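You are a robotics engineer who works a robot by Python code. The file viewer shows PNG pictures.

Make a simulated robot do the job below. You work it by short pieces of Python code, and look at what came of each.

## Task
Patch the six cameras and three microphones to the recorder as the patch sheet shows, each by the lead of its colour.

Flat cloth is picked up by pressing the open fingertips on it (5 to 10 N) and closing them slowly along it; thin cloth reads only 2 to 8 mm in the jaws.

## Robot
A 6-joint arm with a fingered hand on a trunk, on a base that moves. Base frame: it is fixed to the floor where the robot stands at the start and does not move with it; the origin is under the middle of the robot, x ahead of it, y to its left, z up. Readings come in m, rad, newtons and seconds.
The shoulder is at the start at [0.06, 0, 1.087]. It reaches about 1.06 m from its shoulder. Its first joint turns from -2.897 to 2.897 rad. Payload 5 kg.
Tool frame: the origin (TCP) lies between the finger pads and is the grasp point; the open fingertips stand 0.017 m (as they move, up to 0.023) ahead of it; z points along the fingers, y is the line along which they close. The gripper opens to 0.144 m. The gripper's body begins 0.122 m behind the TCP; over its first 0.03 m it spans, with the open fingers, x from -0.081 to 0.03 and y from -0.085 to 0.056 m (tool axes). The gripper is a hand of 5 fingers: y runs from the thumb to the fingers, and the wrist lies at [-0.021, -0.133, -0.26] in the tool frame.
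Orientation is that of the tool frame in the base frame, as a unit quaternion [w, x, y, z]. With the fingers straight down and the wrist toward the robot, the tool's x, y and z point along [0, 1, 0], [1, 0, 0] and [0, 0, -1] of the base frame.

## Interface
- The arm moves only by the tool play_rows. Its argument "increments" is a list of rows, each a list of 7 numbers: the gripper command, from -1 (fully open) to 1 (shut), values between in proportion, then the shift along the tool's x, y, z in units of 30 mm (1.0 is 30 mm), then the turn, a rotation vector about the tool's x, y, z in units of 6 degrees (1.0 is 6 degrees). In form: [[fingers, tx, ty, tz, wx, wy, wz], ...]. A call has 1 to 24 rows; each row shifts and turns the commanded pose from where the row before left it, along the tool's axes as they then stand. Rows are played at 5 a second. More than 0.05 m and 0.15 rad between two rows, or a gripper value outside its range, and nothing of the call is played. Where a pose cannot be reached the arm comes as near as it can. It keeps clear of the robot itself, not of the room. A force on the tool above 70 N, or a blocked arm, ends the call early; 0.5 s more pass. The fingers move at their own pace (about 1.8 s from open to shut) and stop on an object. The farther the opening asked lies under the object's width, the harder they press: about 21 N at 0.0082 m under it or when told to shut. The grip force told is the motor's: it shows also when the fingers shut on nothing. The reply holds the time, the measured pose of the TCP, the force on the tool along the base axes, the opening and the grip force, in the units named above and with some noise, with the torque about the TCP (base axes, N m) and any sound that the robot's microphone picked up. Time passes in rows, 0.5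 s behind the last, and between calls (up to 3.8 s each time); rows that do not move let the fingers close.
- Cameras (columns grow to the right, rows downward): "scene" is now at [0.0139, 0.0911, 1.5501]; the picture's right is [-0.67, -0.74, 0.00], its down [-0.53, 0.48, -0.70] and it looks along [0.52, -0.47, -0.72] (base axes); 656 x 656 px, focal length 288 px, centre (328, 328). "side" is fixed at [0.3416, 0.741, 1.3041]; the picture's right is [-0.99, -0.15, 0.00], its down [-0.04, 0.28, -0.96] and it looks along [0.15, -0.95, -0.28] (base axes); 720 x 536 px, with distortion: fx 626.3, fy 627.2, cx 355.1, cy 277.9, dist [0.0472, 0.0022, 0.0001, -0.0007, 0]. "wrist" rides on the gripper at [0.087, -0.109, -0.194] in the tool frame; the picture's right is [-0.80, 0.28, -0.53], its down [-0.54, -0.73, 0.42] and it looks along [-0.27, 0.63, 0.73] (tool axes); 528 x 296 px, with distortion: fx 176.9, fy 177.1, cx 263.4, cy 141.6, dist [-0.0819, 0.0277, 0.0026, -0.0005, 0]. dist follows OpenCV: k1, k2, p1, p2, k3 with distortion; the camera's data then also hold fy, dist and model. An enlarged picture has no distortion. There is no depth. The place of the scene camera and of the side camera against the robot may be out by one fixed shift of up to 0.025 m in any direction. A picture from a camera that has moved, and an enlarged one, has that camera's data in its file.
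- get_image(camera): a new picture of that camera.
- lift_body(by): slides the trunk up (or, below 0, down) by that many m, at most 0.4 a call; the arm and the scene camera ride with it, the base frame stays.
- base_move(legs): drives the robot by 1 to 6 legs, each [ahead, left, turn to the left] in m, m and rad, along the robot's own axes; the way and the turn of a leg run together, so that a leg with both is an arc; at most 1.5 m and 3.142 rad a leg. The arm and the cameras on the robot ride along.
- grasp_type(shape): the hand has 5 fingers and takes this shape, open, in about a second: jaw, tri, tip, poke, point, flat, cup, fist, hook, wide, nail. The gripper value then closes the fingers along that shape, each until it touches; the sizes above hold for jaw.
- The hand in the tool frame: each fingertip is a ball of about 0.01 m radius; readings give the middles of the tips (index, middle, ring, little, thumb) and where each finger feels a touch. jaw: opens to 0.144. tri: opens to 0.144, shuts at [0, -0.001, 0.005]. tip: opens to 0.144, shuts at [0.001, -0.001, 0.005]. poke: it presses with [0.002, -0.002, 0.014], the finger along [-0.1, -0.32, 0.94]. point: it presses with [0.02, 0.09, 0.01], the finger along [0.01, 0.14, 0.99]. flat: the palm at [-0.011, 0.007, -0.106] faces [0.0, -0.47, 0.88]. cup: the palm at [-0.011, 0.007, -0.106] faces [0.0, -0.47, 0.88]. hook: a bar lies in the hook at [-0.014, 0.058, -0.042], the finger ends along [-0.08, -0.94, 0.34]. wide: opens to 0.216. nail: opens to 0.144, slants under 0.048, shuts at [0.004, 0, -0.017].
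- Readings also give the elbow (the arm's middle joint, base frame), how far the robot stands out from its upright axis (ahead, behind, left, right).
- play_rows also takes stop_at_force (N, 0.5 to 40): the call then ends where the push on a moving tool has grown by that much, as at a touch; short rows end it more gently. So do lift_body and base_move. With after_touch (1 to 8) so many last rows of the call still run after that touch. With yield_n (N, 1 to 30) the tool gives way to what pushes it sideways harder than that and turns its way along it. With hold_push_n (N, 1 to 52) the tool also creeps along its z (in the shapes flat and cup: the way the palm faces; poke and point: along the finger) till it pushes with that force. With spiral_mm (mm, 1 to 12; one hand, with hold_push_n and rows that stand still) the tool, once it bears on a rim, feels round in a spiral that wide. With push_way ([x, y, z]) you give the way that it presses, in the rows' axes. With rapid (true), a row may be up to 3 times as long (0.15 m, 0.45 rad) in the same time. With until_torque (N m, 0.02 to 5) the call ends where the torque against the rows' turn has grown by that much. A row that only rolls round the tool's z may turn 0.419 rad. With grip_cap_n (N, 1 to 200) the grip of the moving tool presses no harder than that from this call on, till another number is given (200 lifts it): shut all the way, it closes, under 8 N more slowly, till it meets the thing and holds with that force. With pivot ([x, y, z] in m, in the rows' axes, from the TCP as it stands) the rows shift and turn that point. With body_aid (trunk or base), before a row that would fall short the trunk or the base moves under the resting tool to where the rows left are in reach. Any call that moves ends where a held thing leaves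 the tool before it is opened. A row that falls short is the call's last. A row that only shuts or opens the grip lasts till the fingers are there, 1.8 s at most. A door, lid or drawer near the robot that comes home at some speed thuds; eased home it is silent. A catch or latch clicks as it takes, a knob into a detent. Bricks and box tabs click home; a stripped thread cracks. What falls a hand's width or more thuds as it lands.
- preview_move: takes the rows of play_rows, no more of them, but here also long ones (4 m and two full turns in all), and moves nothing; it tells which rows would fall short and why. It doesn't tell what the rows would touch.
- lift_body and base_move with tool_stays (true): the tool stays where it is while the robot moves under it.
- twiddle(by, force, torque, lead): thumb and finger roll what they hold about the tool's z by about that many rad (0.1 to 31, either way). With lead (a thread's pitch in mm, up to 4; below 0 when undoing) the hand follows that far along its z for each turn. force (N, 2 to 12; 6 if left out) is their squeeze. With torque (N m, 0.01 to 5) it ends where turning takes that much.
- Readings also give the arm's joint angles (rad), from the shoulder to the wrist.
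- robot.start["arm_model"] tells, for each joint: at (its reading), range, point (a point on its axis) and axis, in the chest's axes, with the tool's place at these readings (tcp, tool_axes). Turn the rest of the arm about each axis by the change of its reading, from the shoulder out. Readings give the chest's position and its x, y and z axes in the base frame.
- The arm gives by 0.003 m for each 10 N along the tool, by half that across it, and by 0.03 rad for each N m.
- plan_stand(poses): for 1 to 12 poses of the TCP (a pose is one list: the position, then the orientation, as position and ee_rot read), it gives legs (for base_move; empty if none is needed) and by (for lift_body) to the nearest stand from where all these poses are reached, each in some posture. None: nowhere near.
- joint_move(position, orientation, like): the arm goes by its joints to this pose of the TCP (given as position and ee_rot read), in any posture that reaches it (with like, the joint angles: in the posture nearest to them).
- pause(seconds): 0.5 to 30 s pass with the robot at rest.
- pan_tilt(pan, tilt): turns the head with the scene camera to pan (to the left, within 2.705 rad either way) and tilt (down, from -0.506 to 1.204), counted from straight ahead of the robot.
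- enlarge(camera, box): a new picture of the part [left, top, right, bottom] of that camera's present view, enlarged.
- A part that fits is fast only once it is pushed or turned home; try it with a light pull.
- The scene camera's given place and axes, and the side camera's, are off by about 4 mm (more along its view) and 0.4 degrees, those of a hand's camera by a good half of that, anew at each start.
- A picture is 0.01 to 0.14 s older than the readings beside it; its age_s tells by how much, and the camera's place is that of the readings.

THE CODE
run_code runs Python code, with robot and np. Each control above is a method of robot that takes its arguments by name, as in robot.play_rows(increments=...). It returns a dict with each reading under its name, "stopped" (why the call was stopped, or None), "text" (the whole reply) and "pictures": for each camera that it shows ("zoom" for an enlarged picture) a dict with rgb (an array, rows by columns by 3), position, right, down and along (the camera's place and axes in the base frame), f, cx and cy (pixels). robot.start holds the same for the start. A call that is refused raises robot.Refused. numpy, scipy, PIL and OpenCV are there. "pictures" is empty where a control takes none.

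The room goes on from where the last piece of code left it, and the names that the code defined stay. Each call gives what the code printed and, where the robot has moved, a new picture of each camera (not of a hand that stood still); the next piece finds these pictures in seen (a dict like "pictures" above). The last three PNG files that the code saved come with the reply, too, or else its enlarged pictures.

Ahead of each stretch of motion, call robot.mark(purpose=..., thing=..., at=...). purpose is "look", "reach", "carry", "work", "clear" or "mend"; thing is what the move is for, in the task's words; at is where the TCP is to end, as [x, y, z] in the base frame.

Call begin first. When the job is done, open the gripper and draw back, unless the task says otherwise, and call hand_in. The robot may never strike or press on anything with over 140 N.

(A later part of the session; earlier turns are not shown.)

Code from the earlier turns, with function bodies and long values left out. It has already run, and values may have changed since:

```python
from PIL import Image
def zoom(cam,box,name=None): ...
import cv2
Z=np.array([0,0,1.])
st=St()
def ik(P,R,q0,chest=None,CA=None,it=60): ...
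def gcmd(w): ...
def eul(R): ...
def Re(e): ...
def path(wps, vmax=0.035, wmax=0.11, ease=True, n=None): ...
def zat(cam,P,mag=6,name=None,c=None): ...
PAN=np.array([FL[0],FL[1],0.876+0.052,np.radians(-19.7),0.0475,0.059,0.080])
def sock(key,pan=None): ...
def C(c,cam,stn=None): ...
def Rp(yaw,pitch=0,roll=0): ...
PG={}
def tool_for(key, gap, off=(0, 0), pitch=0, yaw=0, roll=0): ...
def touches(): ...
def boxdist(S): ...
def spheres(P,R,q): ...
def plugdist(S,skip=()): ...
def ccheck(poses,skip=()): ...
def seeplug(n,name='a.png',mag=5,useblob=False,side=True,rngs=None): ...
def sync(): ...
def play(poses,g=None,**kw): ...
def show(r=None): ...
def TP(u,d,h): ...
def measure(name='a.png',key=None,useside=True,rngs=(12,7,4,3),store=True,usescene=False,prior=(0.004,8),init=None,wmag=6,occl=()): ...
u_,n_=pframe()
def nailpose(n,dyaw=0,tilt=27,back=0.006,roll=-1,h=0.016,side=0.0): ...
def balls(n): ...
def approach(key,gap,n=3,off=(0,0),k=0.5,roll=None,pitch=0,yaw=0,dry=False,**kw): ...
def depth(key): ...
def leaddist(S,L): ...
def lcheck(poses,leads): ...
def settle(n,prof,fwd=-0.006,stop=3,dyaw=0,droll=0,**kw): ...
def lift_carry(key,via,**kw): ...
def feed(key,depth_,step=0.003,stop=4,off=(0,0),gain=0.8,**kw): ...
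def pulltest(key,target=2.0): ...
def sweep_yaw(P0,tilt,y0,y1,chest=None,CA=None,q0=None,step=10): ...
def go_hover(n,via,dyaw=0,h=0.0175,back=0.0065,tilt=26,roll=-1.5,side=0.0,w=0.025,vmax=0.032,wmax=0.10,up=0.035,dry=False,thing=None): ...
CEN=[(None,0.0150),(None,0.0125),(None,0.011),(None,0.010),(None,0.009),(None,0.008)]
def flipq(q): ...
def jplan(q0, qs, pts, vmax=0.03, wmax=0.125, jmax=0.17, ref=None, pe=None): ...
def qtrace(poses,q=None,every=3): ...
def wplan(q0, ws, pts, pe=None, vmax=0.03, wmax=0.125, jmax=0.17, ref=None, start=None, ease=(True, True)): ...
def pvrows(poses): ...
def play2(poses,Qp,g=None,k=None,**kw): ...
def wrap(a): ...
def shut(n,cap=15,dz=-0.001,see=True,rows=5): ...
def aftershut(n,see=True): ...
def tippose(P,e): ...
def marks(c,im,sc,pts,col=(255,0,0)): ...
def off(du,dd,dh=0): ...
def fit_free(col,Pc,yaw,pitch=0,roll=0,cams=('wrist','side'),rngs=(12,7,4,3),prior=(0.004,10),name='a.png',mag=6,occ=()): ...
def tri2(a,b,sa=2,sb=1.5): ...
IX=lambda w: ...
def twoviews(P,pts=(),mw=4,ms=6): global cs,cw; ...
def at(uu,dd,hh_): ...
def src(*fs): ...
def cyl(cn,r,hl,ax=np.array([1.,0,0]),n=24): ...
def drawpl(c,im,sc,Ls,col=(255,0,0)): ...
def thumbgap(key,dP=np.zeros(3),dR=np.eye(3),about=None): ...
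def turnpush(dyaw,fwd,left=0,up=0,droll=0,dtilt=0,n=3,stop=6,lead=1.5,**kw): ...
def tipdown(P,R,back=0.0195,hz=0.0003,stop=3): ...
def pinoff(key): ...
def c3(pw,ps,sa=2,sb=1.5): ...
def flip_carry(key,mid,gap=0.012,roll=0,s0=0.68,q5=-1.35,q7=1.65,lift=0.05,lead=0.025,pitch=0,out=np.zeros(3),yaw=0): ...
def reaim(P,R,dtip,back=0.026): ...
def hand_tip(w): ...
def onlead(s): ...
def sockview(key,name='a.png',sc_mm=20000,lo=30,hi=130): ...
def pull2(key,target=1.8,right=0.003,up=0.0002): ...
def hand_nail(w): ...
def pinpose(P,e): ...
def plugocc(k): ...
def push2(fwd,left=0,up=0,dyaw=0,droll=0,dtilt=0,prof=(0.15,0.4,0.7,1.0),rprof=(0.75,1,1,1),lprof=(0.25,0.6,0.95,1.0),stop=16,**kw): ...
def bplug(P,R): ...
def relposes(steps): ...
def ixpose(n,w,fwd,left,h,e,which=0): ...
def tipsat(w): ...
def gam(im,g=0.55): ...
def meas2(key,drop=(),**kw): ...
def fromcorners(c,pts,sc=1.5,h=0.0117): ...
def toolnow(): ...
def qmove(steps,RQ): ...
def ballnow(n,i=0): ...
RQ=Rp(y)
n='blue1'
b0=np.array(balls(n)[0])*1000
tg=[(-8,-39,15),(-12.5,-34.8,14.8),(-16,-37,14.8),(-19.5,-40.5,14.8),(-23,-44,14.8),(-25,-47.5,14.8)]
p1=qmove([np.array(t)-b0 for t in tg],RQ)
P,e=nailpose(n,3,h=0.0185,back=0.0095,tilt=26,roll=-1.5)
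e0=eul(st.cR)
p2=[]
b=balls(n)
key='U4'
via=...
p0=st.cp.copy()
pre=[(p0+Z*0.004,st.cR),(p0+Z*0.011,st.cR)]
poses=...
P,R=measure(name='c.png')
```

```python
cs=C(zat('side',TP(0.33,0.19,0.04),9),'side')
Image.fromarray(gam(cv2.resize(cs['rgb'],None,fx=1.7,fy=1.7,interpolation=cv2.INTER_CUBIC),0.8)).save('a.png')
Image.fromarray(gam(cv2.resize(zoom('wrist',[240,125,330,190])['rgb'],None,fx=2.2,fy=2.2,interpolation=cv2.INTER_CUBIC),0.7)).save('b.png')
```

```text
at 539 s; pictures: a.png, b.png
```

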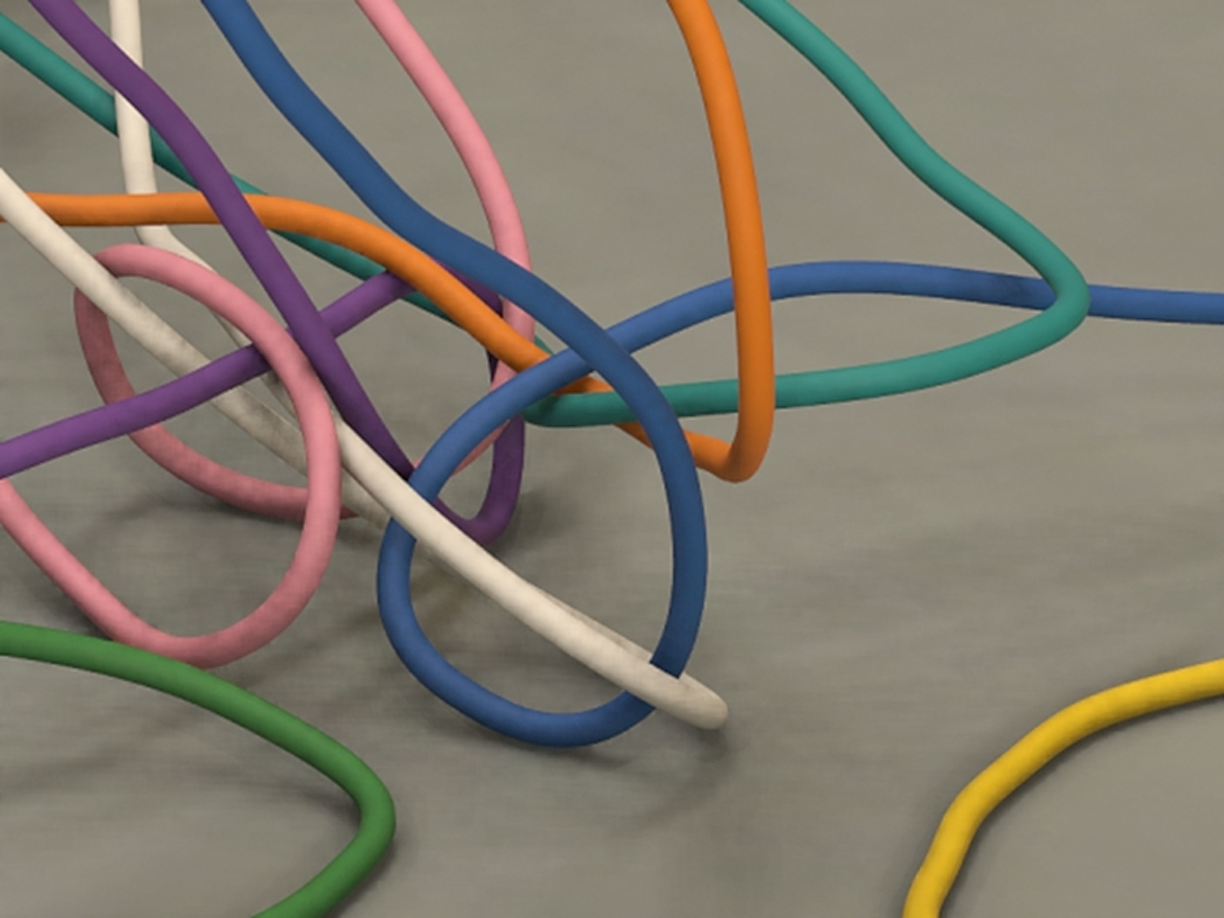

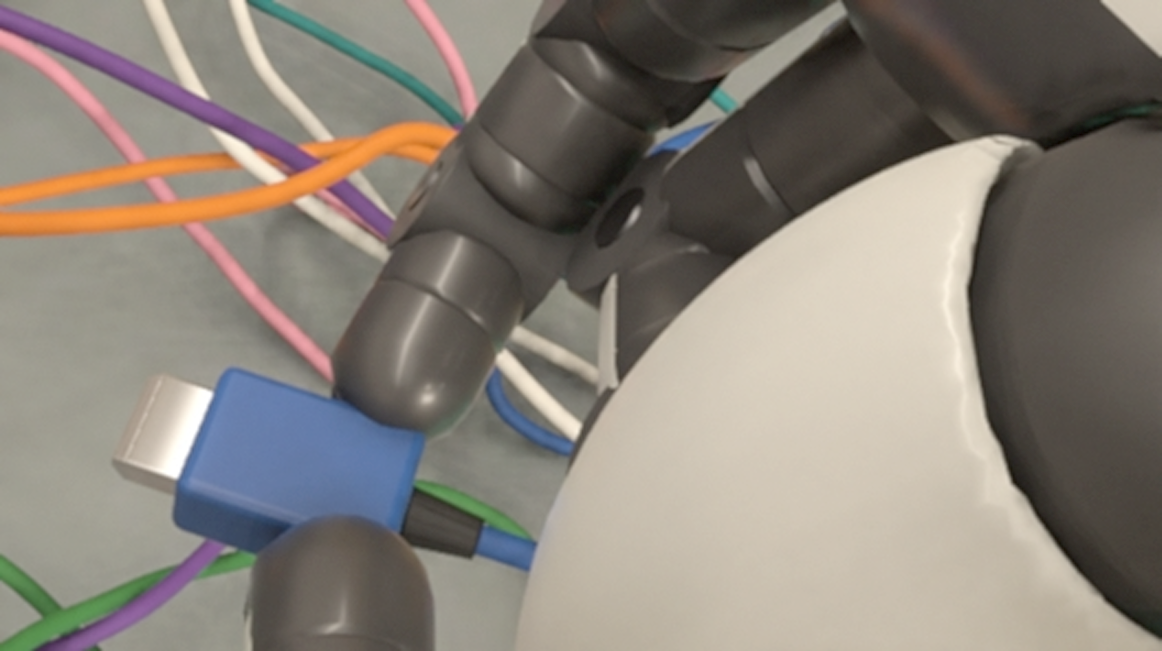

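```python
for pit in (-3,-5,-7):
    Pt,Rt=tool_for(key,-0.004,pitch=pit,roll=-1); q,_=ik(Pt,Rt,st.q); S=spheres(Pt,Rt,q); db=boxdist(S); dp=plugdist(S)
    print(pit,eul(Rt).round(1),'box',round(db.min()*1000,1),db.argmin(),'plugs thumb',(dp[:5]*1000).round(1),'index',(dp[10:14]*1000).round(1))
Pt,Rt=tool_for(key,0.011,pitch=-5,roll=-1); et=eul(Rt)
poses=path([(Pt-n_*0.035+Z*0.012,et),(Pt-n_*0.012+Z*0.003,et),(Pt,et)],0.02,0.08); ccheck(poses)
```

```text
-3 [-19.8  20.8  -0.4] box 19.5 0 plugs thumb [ 7.3 -1.5 -2.2 -0.  14.5] index [ 9.3  1.3  2.8 15.8]
-5 [-19.8  18.8  -0.5] box 19.2 0 plugs thumb [ 7.6 -0.8 -1.3  0.9 15.4] index [ 9.4  1.9  3.7 16.7]
-7 [-19.8  16.8  -0.5] box 18.8 0 plugs thumb [ 7.8 -0.1 -0.3  1.9 16.4] index [ 9.5  2.7  4.6 17.7]
rows 8, box 34 mm (row 7, ball 0), plugs 4 mm (row 7, ball 2), table 135, joint step 0.07, ik err 0.0000, q [ 0.09  0.54  0.    1.49 -1.18  1.35  1.91]
at 539 s; pictures: none, as the robot has not moved
```

```python
Pt,Rt=tool_for(key,0.011,pitch=-6,roll=0); et=eul(Rt)
poses=path([(Pt-n_*0.035+Z*0.012,et),(Pt-n_*0.012+Z*0.003,et),(Pt,et)],0.02,0.08)
r=play(poses); show(); P,R=measure(key=key); touches()
Image.fromarray(gam(cv2.resize(zoom('wrist',[195,115,325,265])['rgb'],None,fx=2,fy=2,interpolation=cv2.INTER_CUBIC),0.8)).save('b.png')
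Image.fromarray(gam(cv2.resize(zat('side',TP(0.26,0.12,0.085),3.6)['rgb'],None,fx=1.5,fy=1.5,interpolation=cv2.INTER_CUBIC),0.8)).save('c.png')
```

```text
t 540.5 p [ 0.7098 -0.2168  0.9865] eul [-20.7  18.1   0.8] | off cmd (in,right,up) -0.6 0.9 -1.5 | F back 0.2 right -0.3 up 0.1 | open 0.0137 grip 6.8
  tips [0.0039, 0.0155, -0.0151] [0.0039, -0.02, -0.0185] touch [[0.0032, 0.0093, -0.016], None, None, None, [0.0036, -0.011, -0.0178]] q [ 0.099  0.538  1.473 -1.154  1.36   1.888]
station fix [-0.1  0.4  0.9  1.3 -0.5 -0.6] [] [('L3', 36), ('L4', 59), ('L5', 24), ('L6', 27), ('U3', 89), ('U5', 46), ('U6', 37)]
plug in tool [22.9 -1.7 -3. ] ypr in grip [0.8 3.  2.1] pts [73, 34] err mm 0.04 wrist shift [0.5 0.2 0. ]
tip vs U4: right -0.1 up 0.7 gap 11.5 mm | yaw -0.5 pitch -5.9 roll 3.0
 finger 0 in plug frame: touch [-23.5 -10.6   4.3] ball [-22.5 -16.8   4. ]
 finger 4 in plug frame: touch [-23.6   9.8   5.3] ball [-23.5  18.8   5.8]
at 541 s; pictures: scene, wrist, side, a.png, b.png, c.png
```

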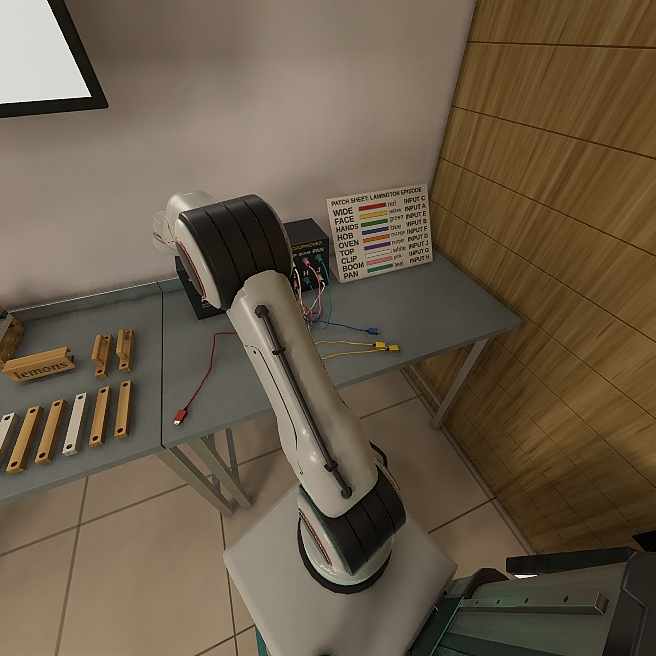

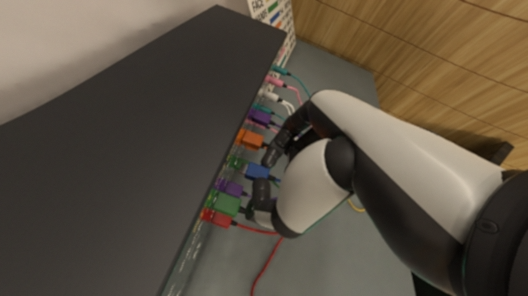

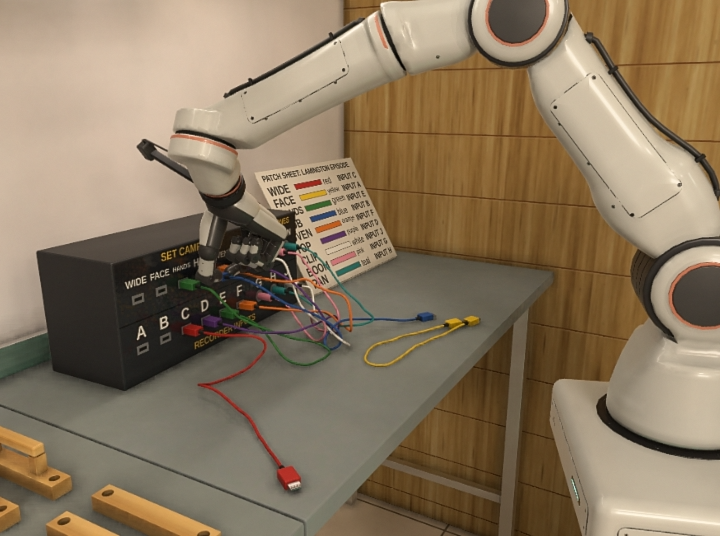

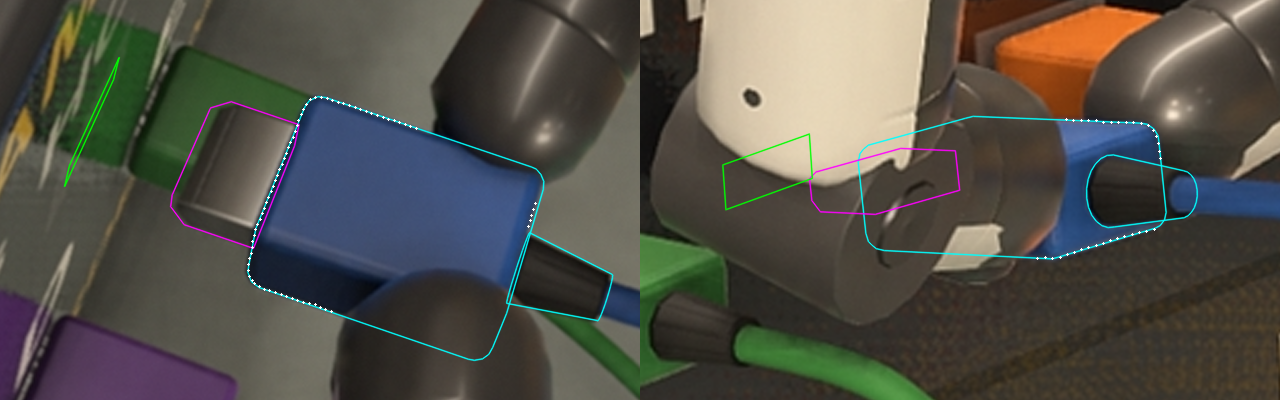

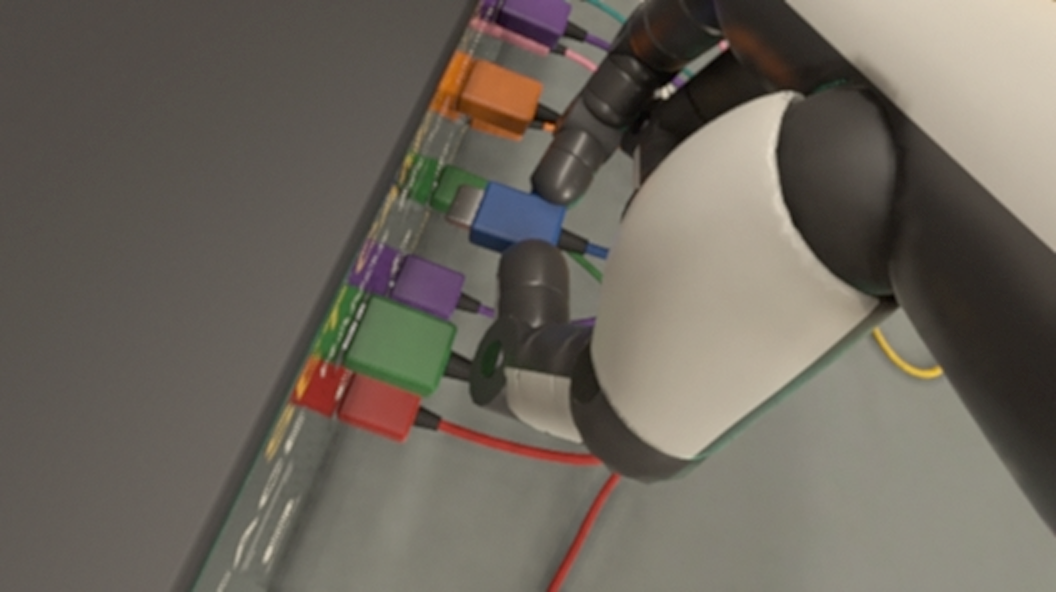

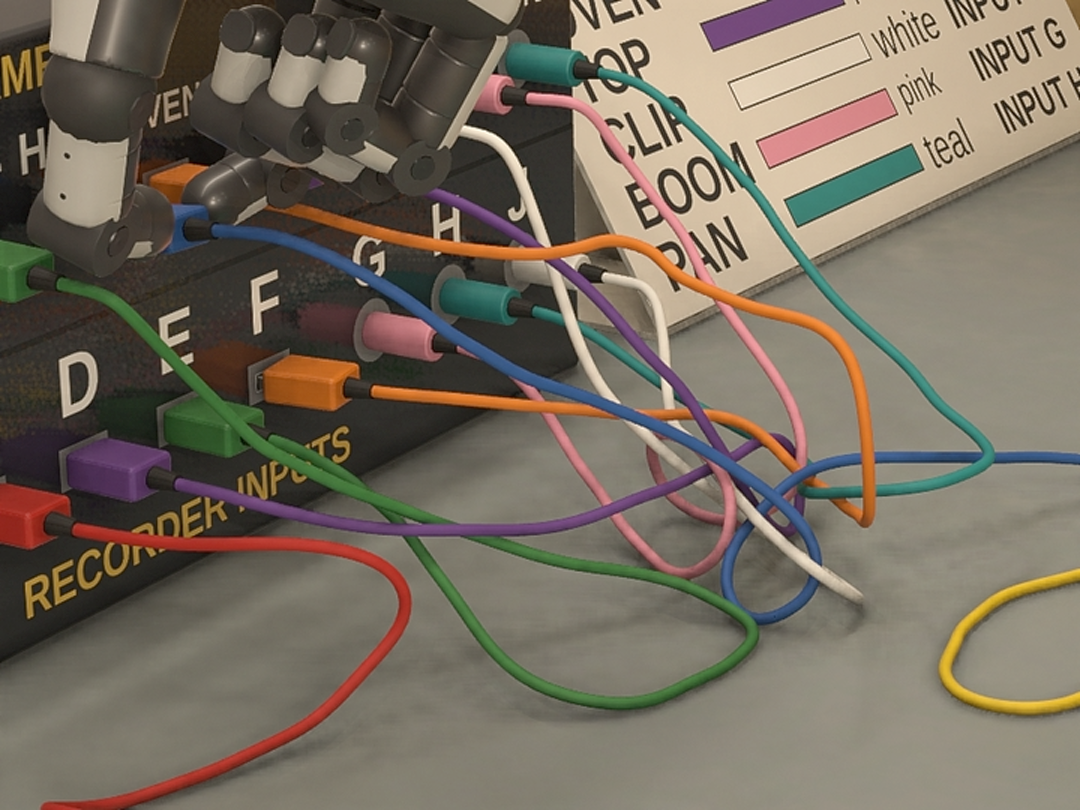

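```python
robot.mark(purpose='work',thing='blue plug into HOB',at=list(tool_for(key,-0.01)[0]))
r=approach(key,0.0025,n=3,yaw=1.0,roll=1.3,pitch=-7,off=(0,0.0002),k=0.7,grip_cap_n=200)
P,R=measure(key=key,prior=(0.003,4)); touches()
Image.fromarray(gam(cv2.resize(zoom('wrist',[205,125,315,245])['rgb'],None,fx=2,fy=2,interpolation=cv2.INTER_CUBIC),0.8)).save('b.png')
Image.fromarray(gam(cv2.resize(zat('side',sock(key)-n_*0.035,8)['rgb'],None,fx=1.5,fy=1.5,interpolation=cv2.INTER_CUBIC),0.8)).save('c.png')
```

```text
seated: [-18.4  17.   -0.9] rows 1, box 10 mm (row 0, ball 0), plugs -3 mm (row 0, ball 2), table 134, joint step 0.10, ik err 0.0000, q [ 0.1   0.61  0.    1.37 -1.18  1.39  1.82]
t 541.4 p [ 0.7188 -0.221   0.9876] eul [-18.4  16.9  -0.9] | off cmd (in,right,up) 0.6 0.4 -0.1 | F back -1.2 right 0.5 up -0.3 | open 0.0135 grip 9.7
  tips [0.0039, 0.0155, -0.0151] [0.0039, -0.02, -0.0185] touch [[0.0038, 0.0091, -0.0165], None, None, None, [0.0026, -0.0109, -0.0173]] q [ 0.099  0.567  1.431 -1.175  1.375  1.836]
station fix [-0.6  0.4 -0.   0.5  1.7  0.8] [] [('L3', 67), ('L4', 33), ('L5', 9), ('L6', 23), ('U3', 64), ('U5', 28), ('U6', 40)]
plug in tool [22.6 -0.8 -2. ] ypr in grip [0.5 3.1 2. ] pts [73, 33] err mm 0.05 wrist shift [0.5 0.2 0.1]
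tip vs U4: right 0.8 up 0.2 gap 1.6 mm | yaw 0.8 pitch -6.9 roll 1.2
 finger 0 in plug frame: touch [-23.1  -9.5   6. ] ball [-22.5 -15.9   4.9]
 finger 4 in plug frame: touch [-24.4  10.5   5.5] ball [-23.6  19.7   6.8]
at 541 s; pictures: scene, wrist, side, a.png, b.png, c.png
```

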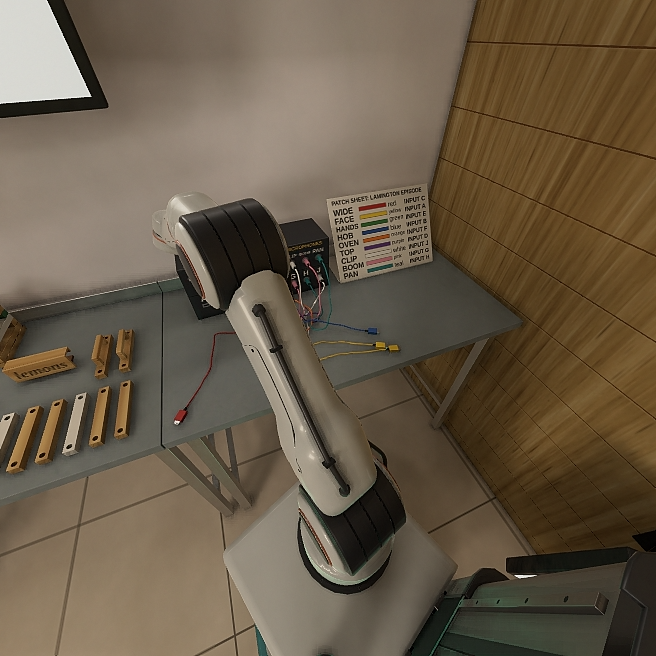

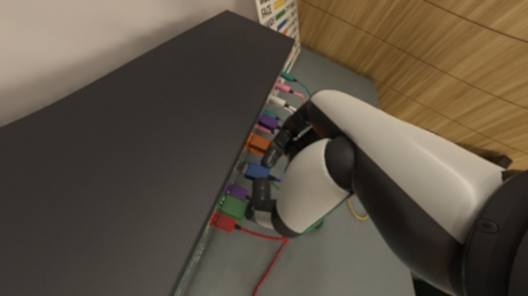

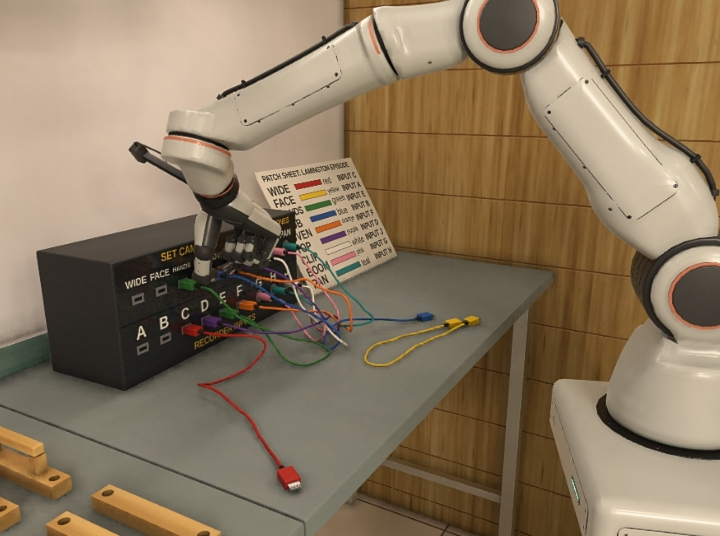

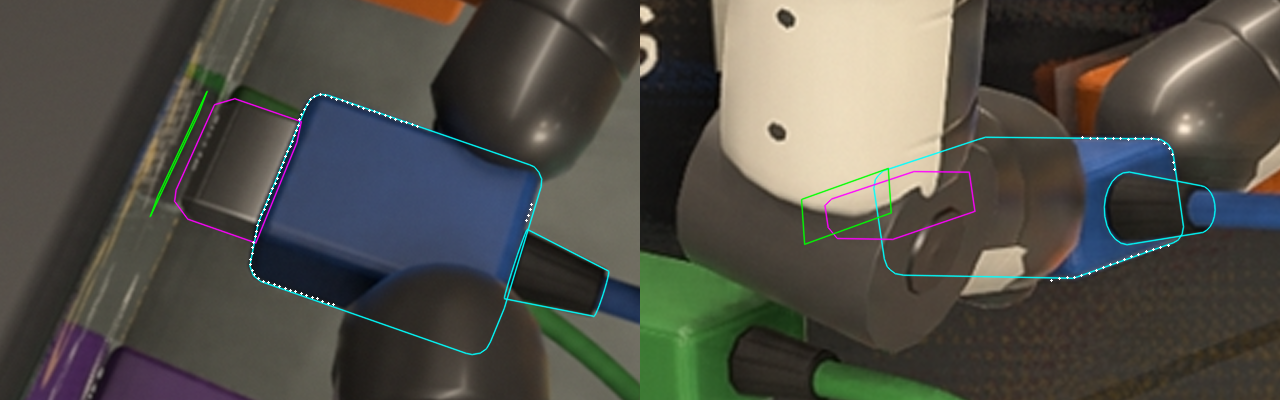

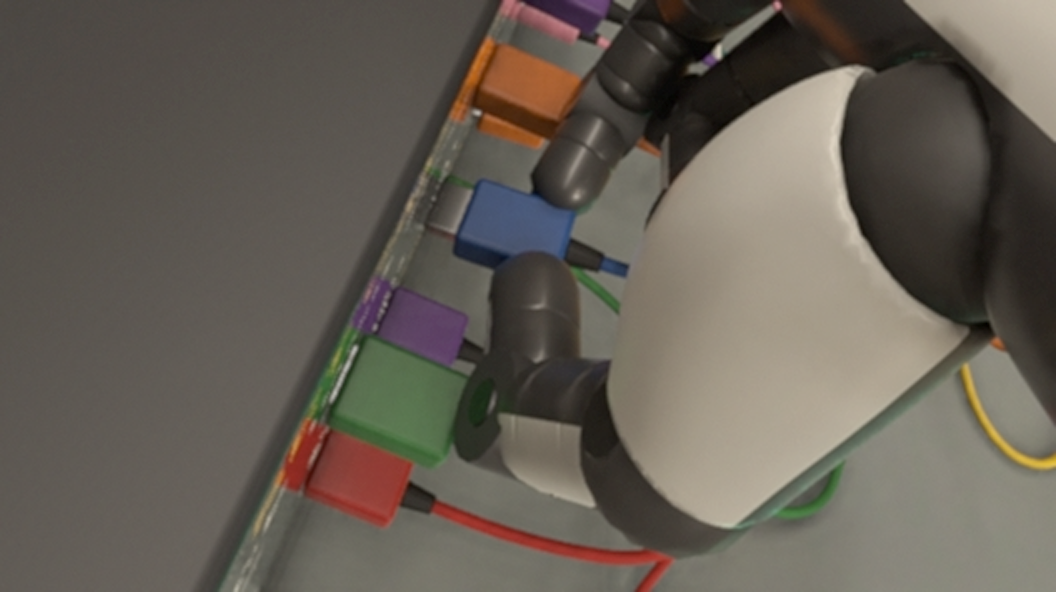

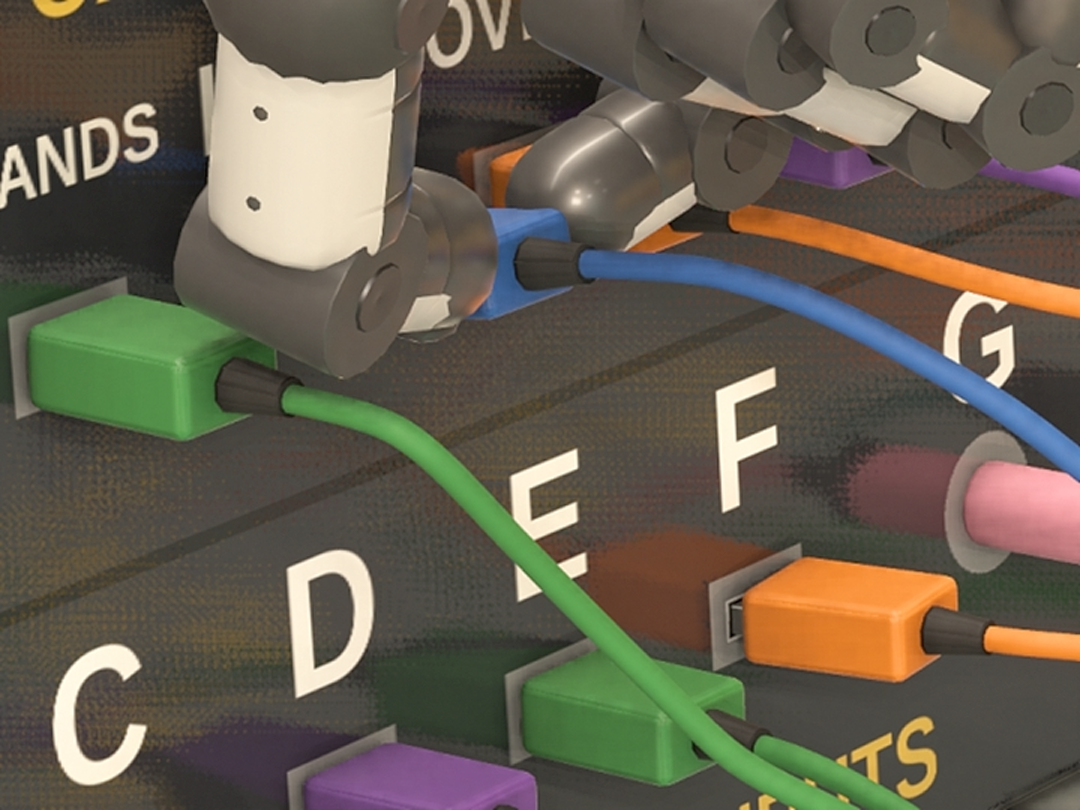

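```python
poses=relposes([(0.3,-0.7,-0.1),(2.2,-0.7,-0.2),(4.2,-0.7,-0.3),(6.2,-0.8,-0.4),(7.8,-0.9,-0.4)])
r=play(poses,stop_at_force=9); show()
P,R=measure(key=key,prior=(0.003,5)); touches(); bplug(P,R)
Image.fromarray(gam(cv2.resize(zat('side',sock(key)-n_*0.035,8)['rgb'],None,fx=1.5,fy=1.5,interpolation=cv2.INTER_CUBIC),0.8)).save('c.png')
```

```text
t 542.9 p [ 0.7253 -0.2228  0.9886] eul [-18.5  17.   -0.8] | off cmd (in,right,up) -0.5 0.9 1.3 | F back 4.9 right 1.4 up 0.6 | open 0.0137 grip 21.4
  tips [0.0044, 0.0166, -0.0163] [0.0025, -0.0183, -0.018] touch [[0.0018, 0.0096, -0.0134], None, None, None, [0.0012, -0.011, -0.0152]] q [ 0.099  0.586  1.4   -1.176  1.388  1.826]
station fix [-0.4  0.5 -0.9 -0.2  1.4  0.2] [] [('L3', 68), ('L4', 21), ('L5', 5), ('L6', 17), ('U3', 53), ('U5', 18), ('U6', 41)]
plug in tool [20.5 -1.5 -2.2] ypr in grip [ 1.7 -0.3  1.5] pts [73, 31] err mm 0.05 wrist shift [0.6 0.2 0.1]
tip vs U4: right -0.5 up 0.2 gap -3.1 mm | yaw 1.8 pitch -10.3 roll 1.0
 finger 0 in plug frame: touch [-22.1 -10.4   1.7] ball [-21.4 -17.3   5.6]
 finger 4 in plug frame: touch [-22.9  10.3   2.4] ball [-22.8  17.7   5.3]
  ball 0 [-21.4 -17.3   5.6] world [17.9 26.3 11. ]
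  ball 4 [-22.8  17.7   5.3] world [-17.   28.7  11.6]
at 543 s; pictures: scene, wrist, side, a.png, c.png
```

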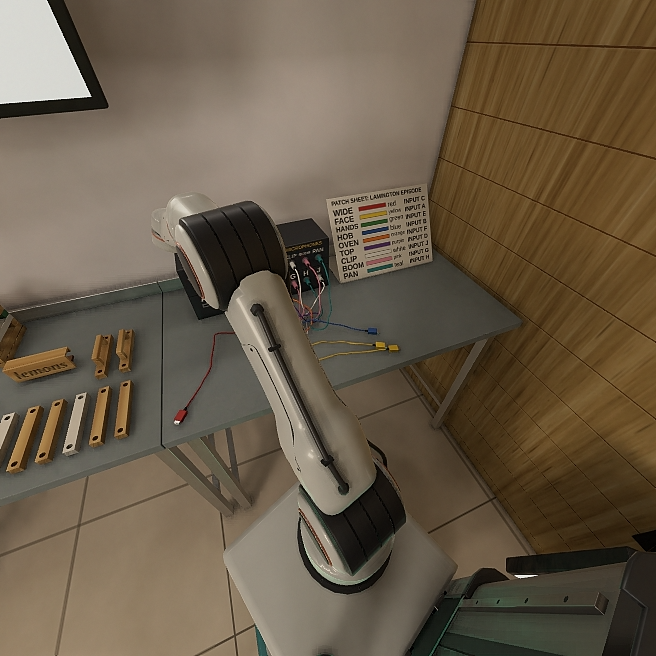

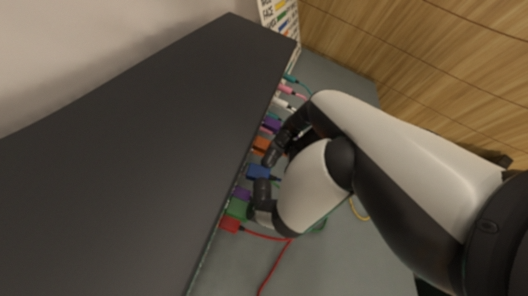

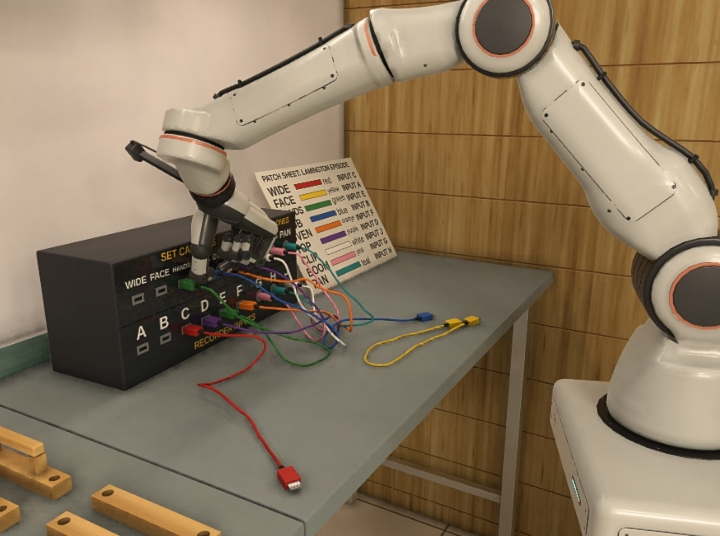

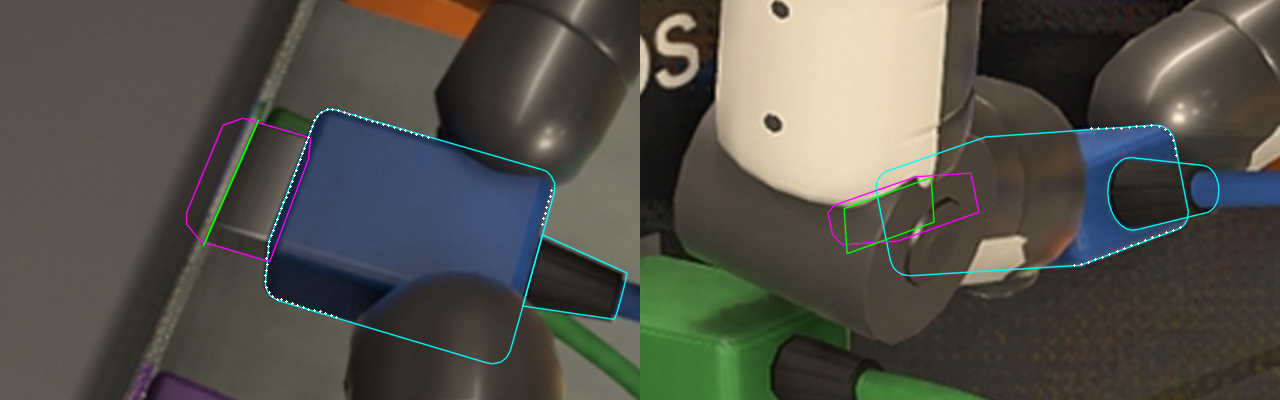

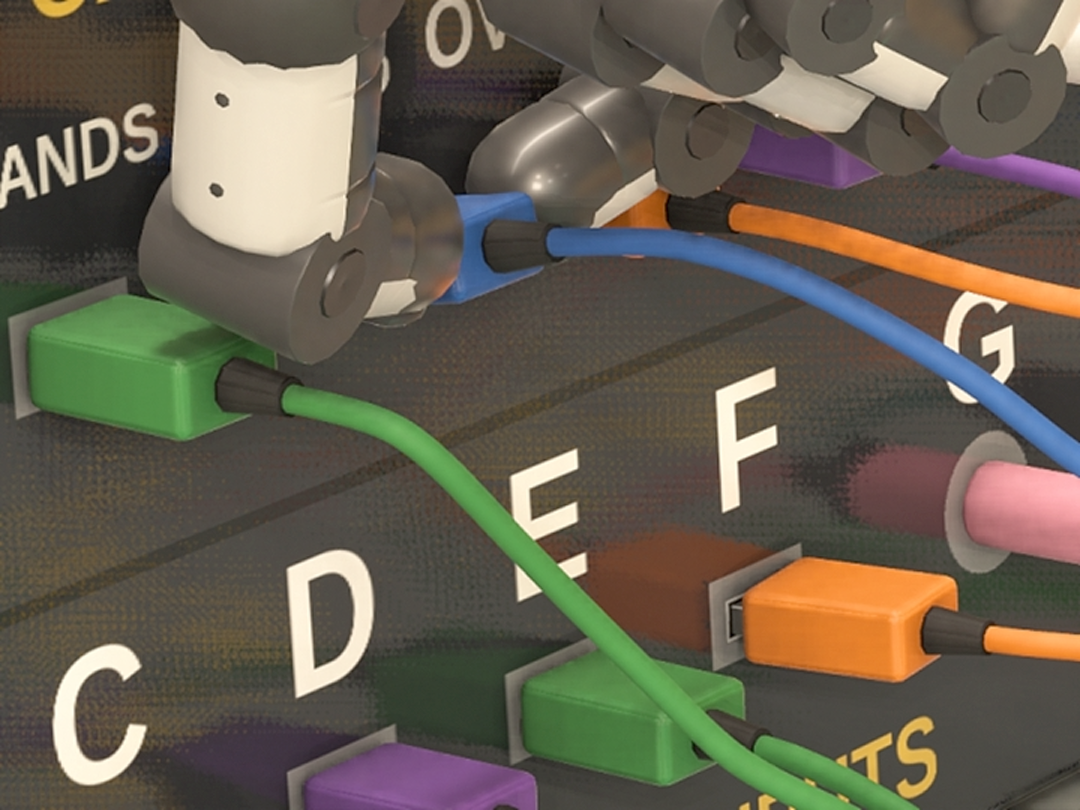

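```python
poses=relposes([(0.2,0,-1.2),(0.6,-0.1,-2.4),(1.2,-0.3,-3.3)])
r=play(poses,stop_at_force=6); show()
P,R=measure(key=key,prior=(0.003,6)); touches(); bplug(P,R)
Image.fromarray(gam(cv2.resize(zat('side',sock(key)-n_*0.035,8)['rgb'],None,fx=1.5,fy=1.5,interpolation=cv2.INTER_CUBIC),0.8)).save('c.png')
```

```text
t 543.9 p [ 0.7264 -0.2233  0.9882] eul [-18.2  17.2  -1. ] | off cmd (in,right,up) -0.5 1.3 4.2 | F back 6.8 right -0.5 up 5.3 | open 0.0137 grip 20.6
  tips [0.0044, 0.0166, -0.0163] [0.0025, -0.0183, -0.018] touch [[0.0018, 0.0091, -0.0133], None, None, None, [0.0007, -0.0121, -0.0143]] q [ 0.099  0.586  1.403 -1.178  1.381  1.836]
station fix [-1.1 -0.1 -0.7  1.   1.6  0.6] [] [('L3', 67), ('L4', 19), ('L5', 4), ('L6', 15), ('U3', 49), ('U5', 16), ('U6', 40)]
plug in tool [19.5 -1.6 -2.7] ypr in grip [1.5 2.3 1.6] pts [72, 33] err mm 0.05 wrist shift [0.6 0.2 0.1]
tip vs U4: right -0.6 up 0.5 gap -3.1 mm | yaw 1.9 pitch -7.6 roll 0.9
 finger 0 in plug frame: touch [-20.8 -10.1   2.5] ball [-19.9 -17.5   6.5]
 finger 4 in plug frame: touch [-21.6  11.1   2.3] ball [-21.4  17.5   6.3]
  ball 0 [-19.9 -17.5   6.5] world [18.  25.1 10.6]
  ball 4 [-21.4  17.5   6.3] world [-16.9  27.7  11.1]
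at 544 s; pictures: scene, wrist, side, a.png, c.png
```

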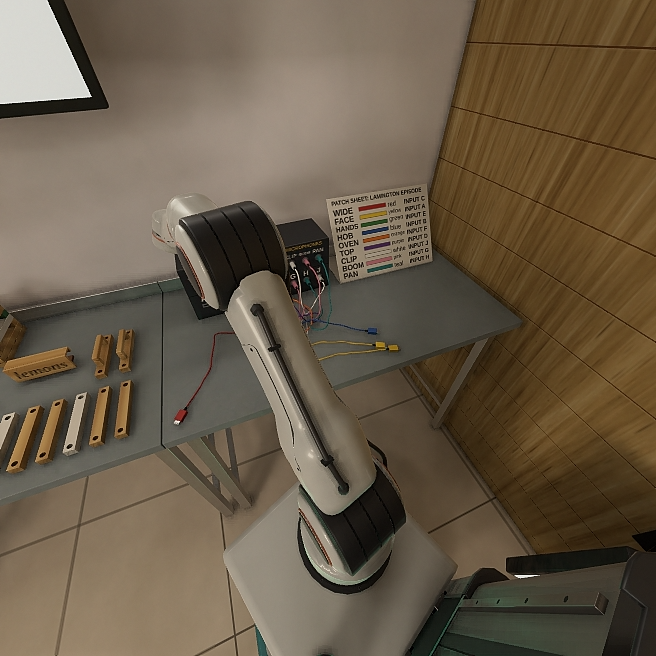

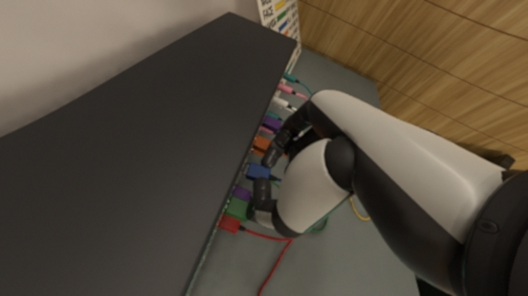

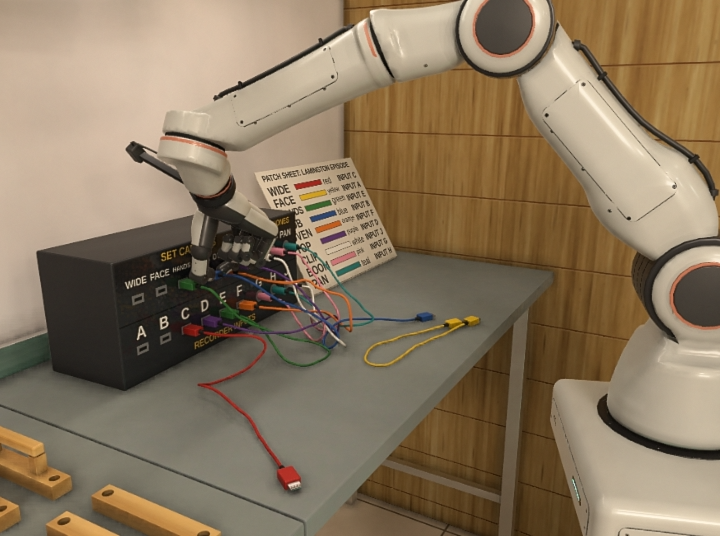

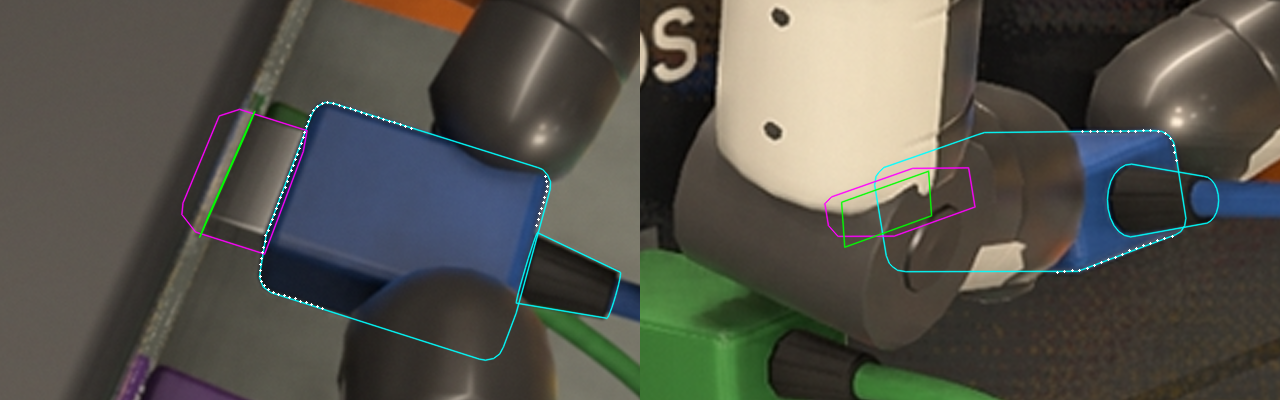

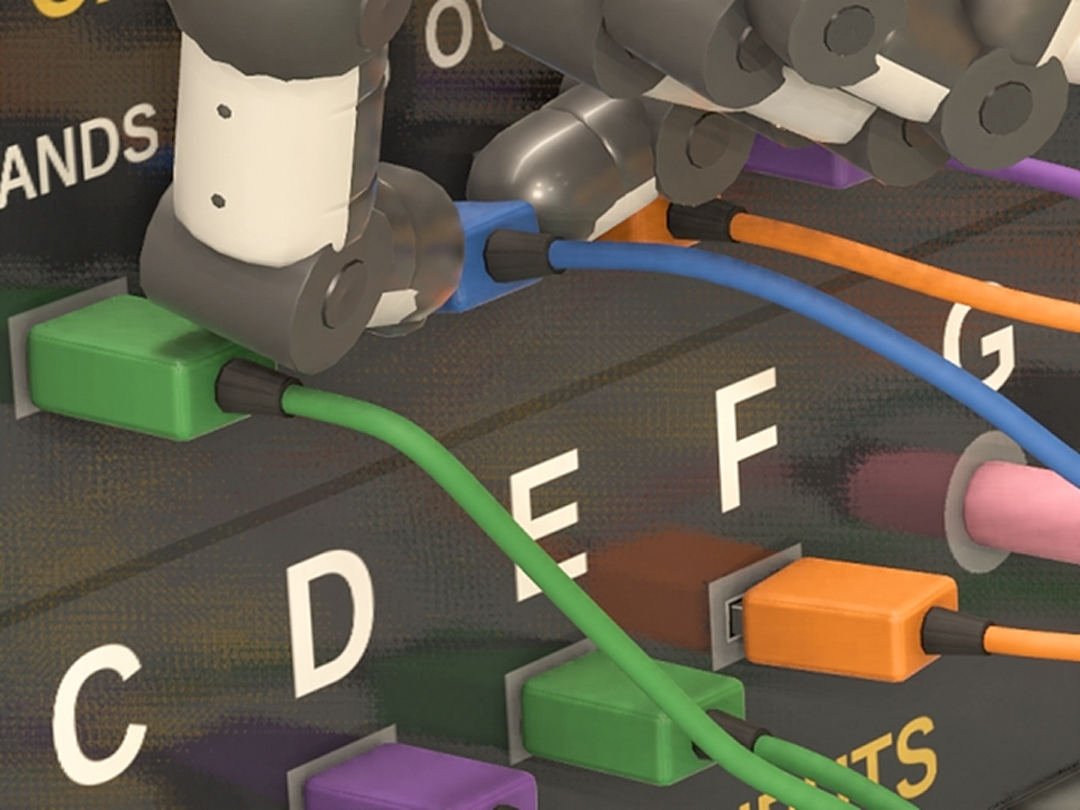

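```python
HW=(P,R)
poses=relposes([(-0.8,0,2.8),(-1.8,0,4.0),(-1.8,0,4.0),(-5,0,4.6),(-11,0,4.6,-0.5,2),(-17,0,3.5,-1,5),(-22,0,1.8,-1.3,7),(-23.5,0,1.0,-1.5,7.5)])
robot.mark(purpose='work',thing='blue plug into HOB: fingertips behind its shoulders',at=list(poses[-1][0]))
r=play(poses,[1]+[gcmd(0.022)]*7); show()
P,R=measure(key=key,prior=(0.003,10),init=(sock(key)-n_*0.0068-Z*0.0005,Rp(np.degrees(PAN[3])+3,4,0)),store=False); bplug(P,R)
Image.fromarray(gam(cv2.resize(zat('side',sock(key)-n_*0.035,8)['rgb'],None,fx=1.5,fy=1.5,interpolation=cv2.INTER_CUBIC),0.8)).save('c.png')
```

```text
t 546.0 p [ 0.7074 -0.2143  0.9861] eul [-20.3  24.3  -0.5] | off cmd (in,right,up) -0.1 -1.1 0.7 | F back -0.5 right 0.2 up 0.0 | open 0.0221 grip 0.0
  tips [0.0037, 0.0207, -0.017] [0.0035, -0.0238, -0.0182] touch None q [ 0.077  0.487  1.599 -1.232  1.253  2.1  ]
station fix [ 1.1  1.2 -0.1  0.5 -0.5  0.1] [] [('L3', 64), ('L4', 30), ('L5', 32), ('L6', 27), ('U3', 83), ('U5', 37), ('U6', 29)]
plug in tool [39.9  1.9  6.3] ypr in grip [-11.5  12.4   2.2] pts [14, 0] err mm 0.09 wrist shift [-0. -0. -0.]
tip vs U4: right 4.3 up 3.7 gap -3.0 mm | yaw -12.8 pitch 9.8 roll 1.2
  ball 0 [-36.4 -26.5  13.5] world [19.8 49.6  8.6]
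  ball 4 [-45.5  17.1  14.8] world [-24.7  49.1   9.2]
at 546 s; pictures: scene, wrist, side, a.png, c.png
```

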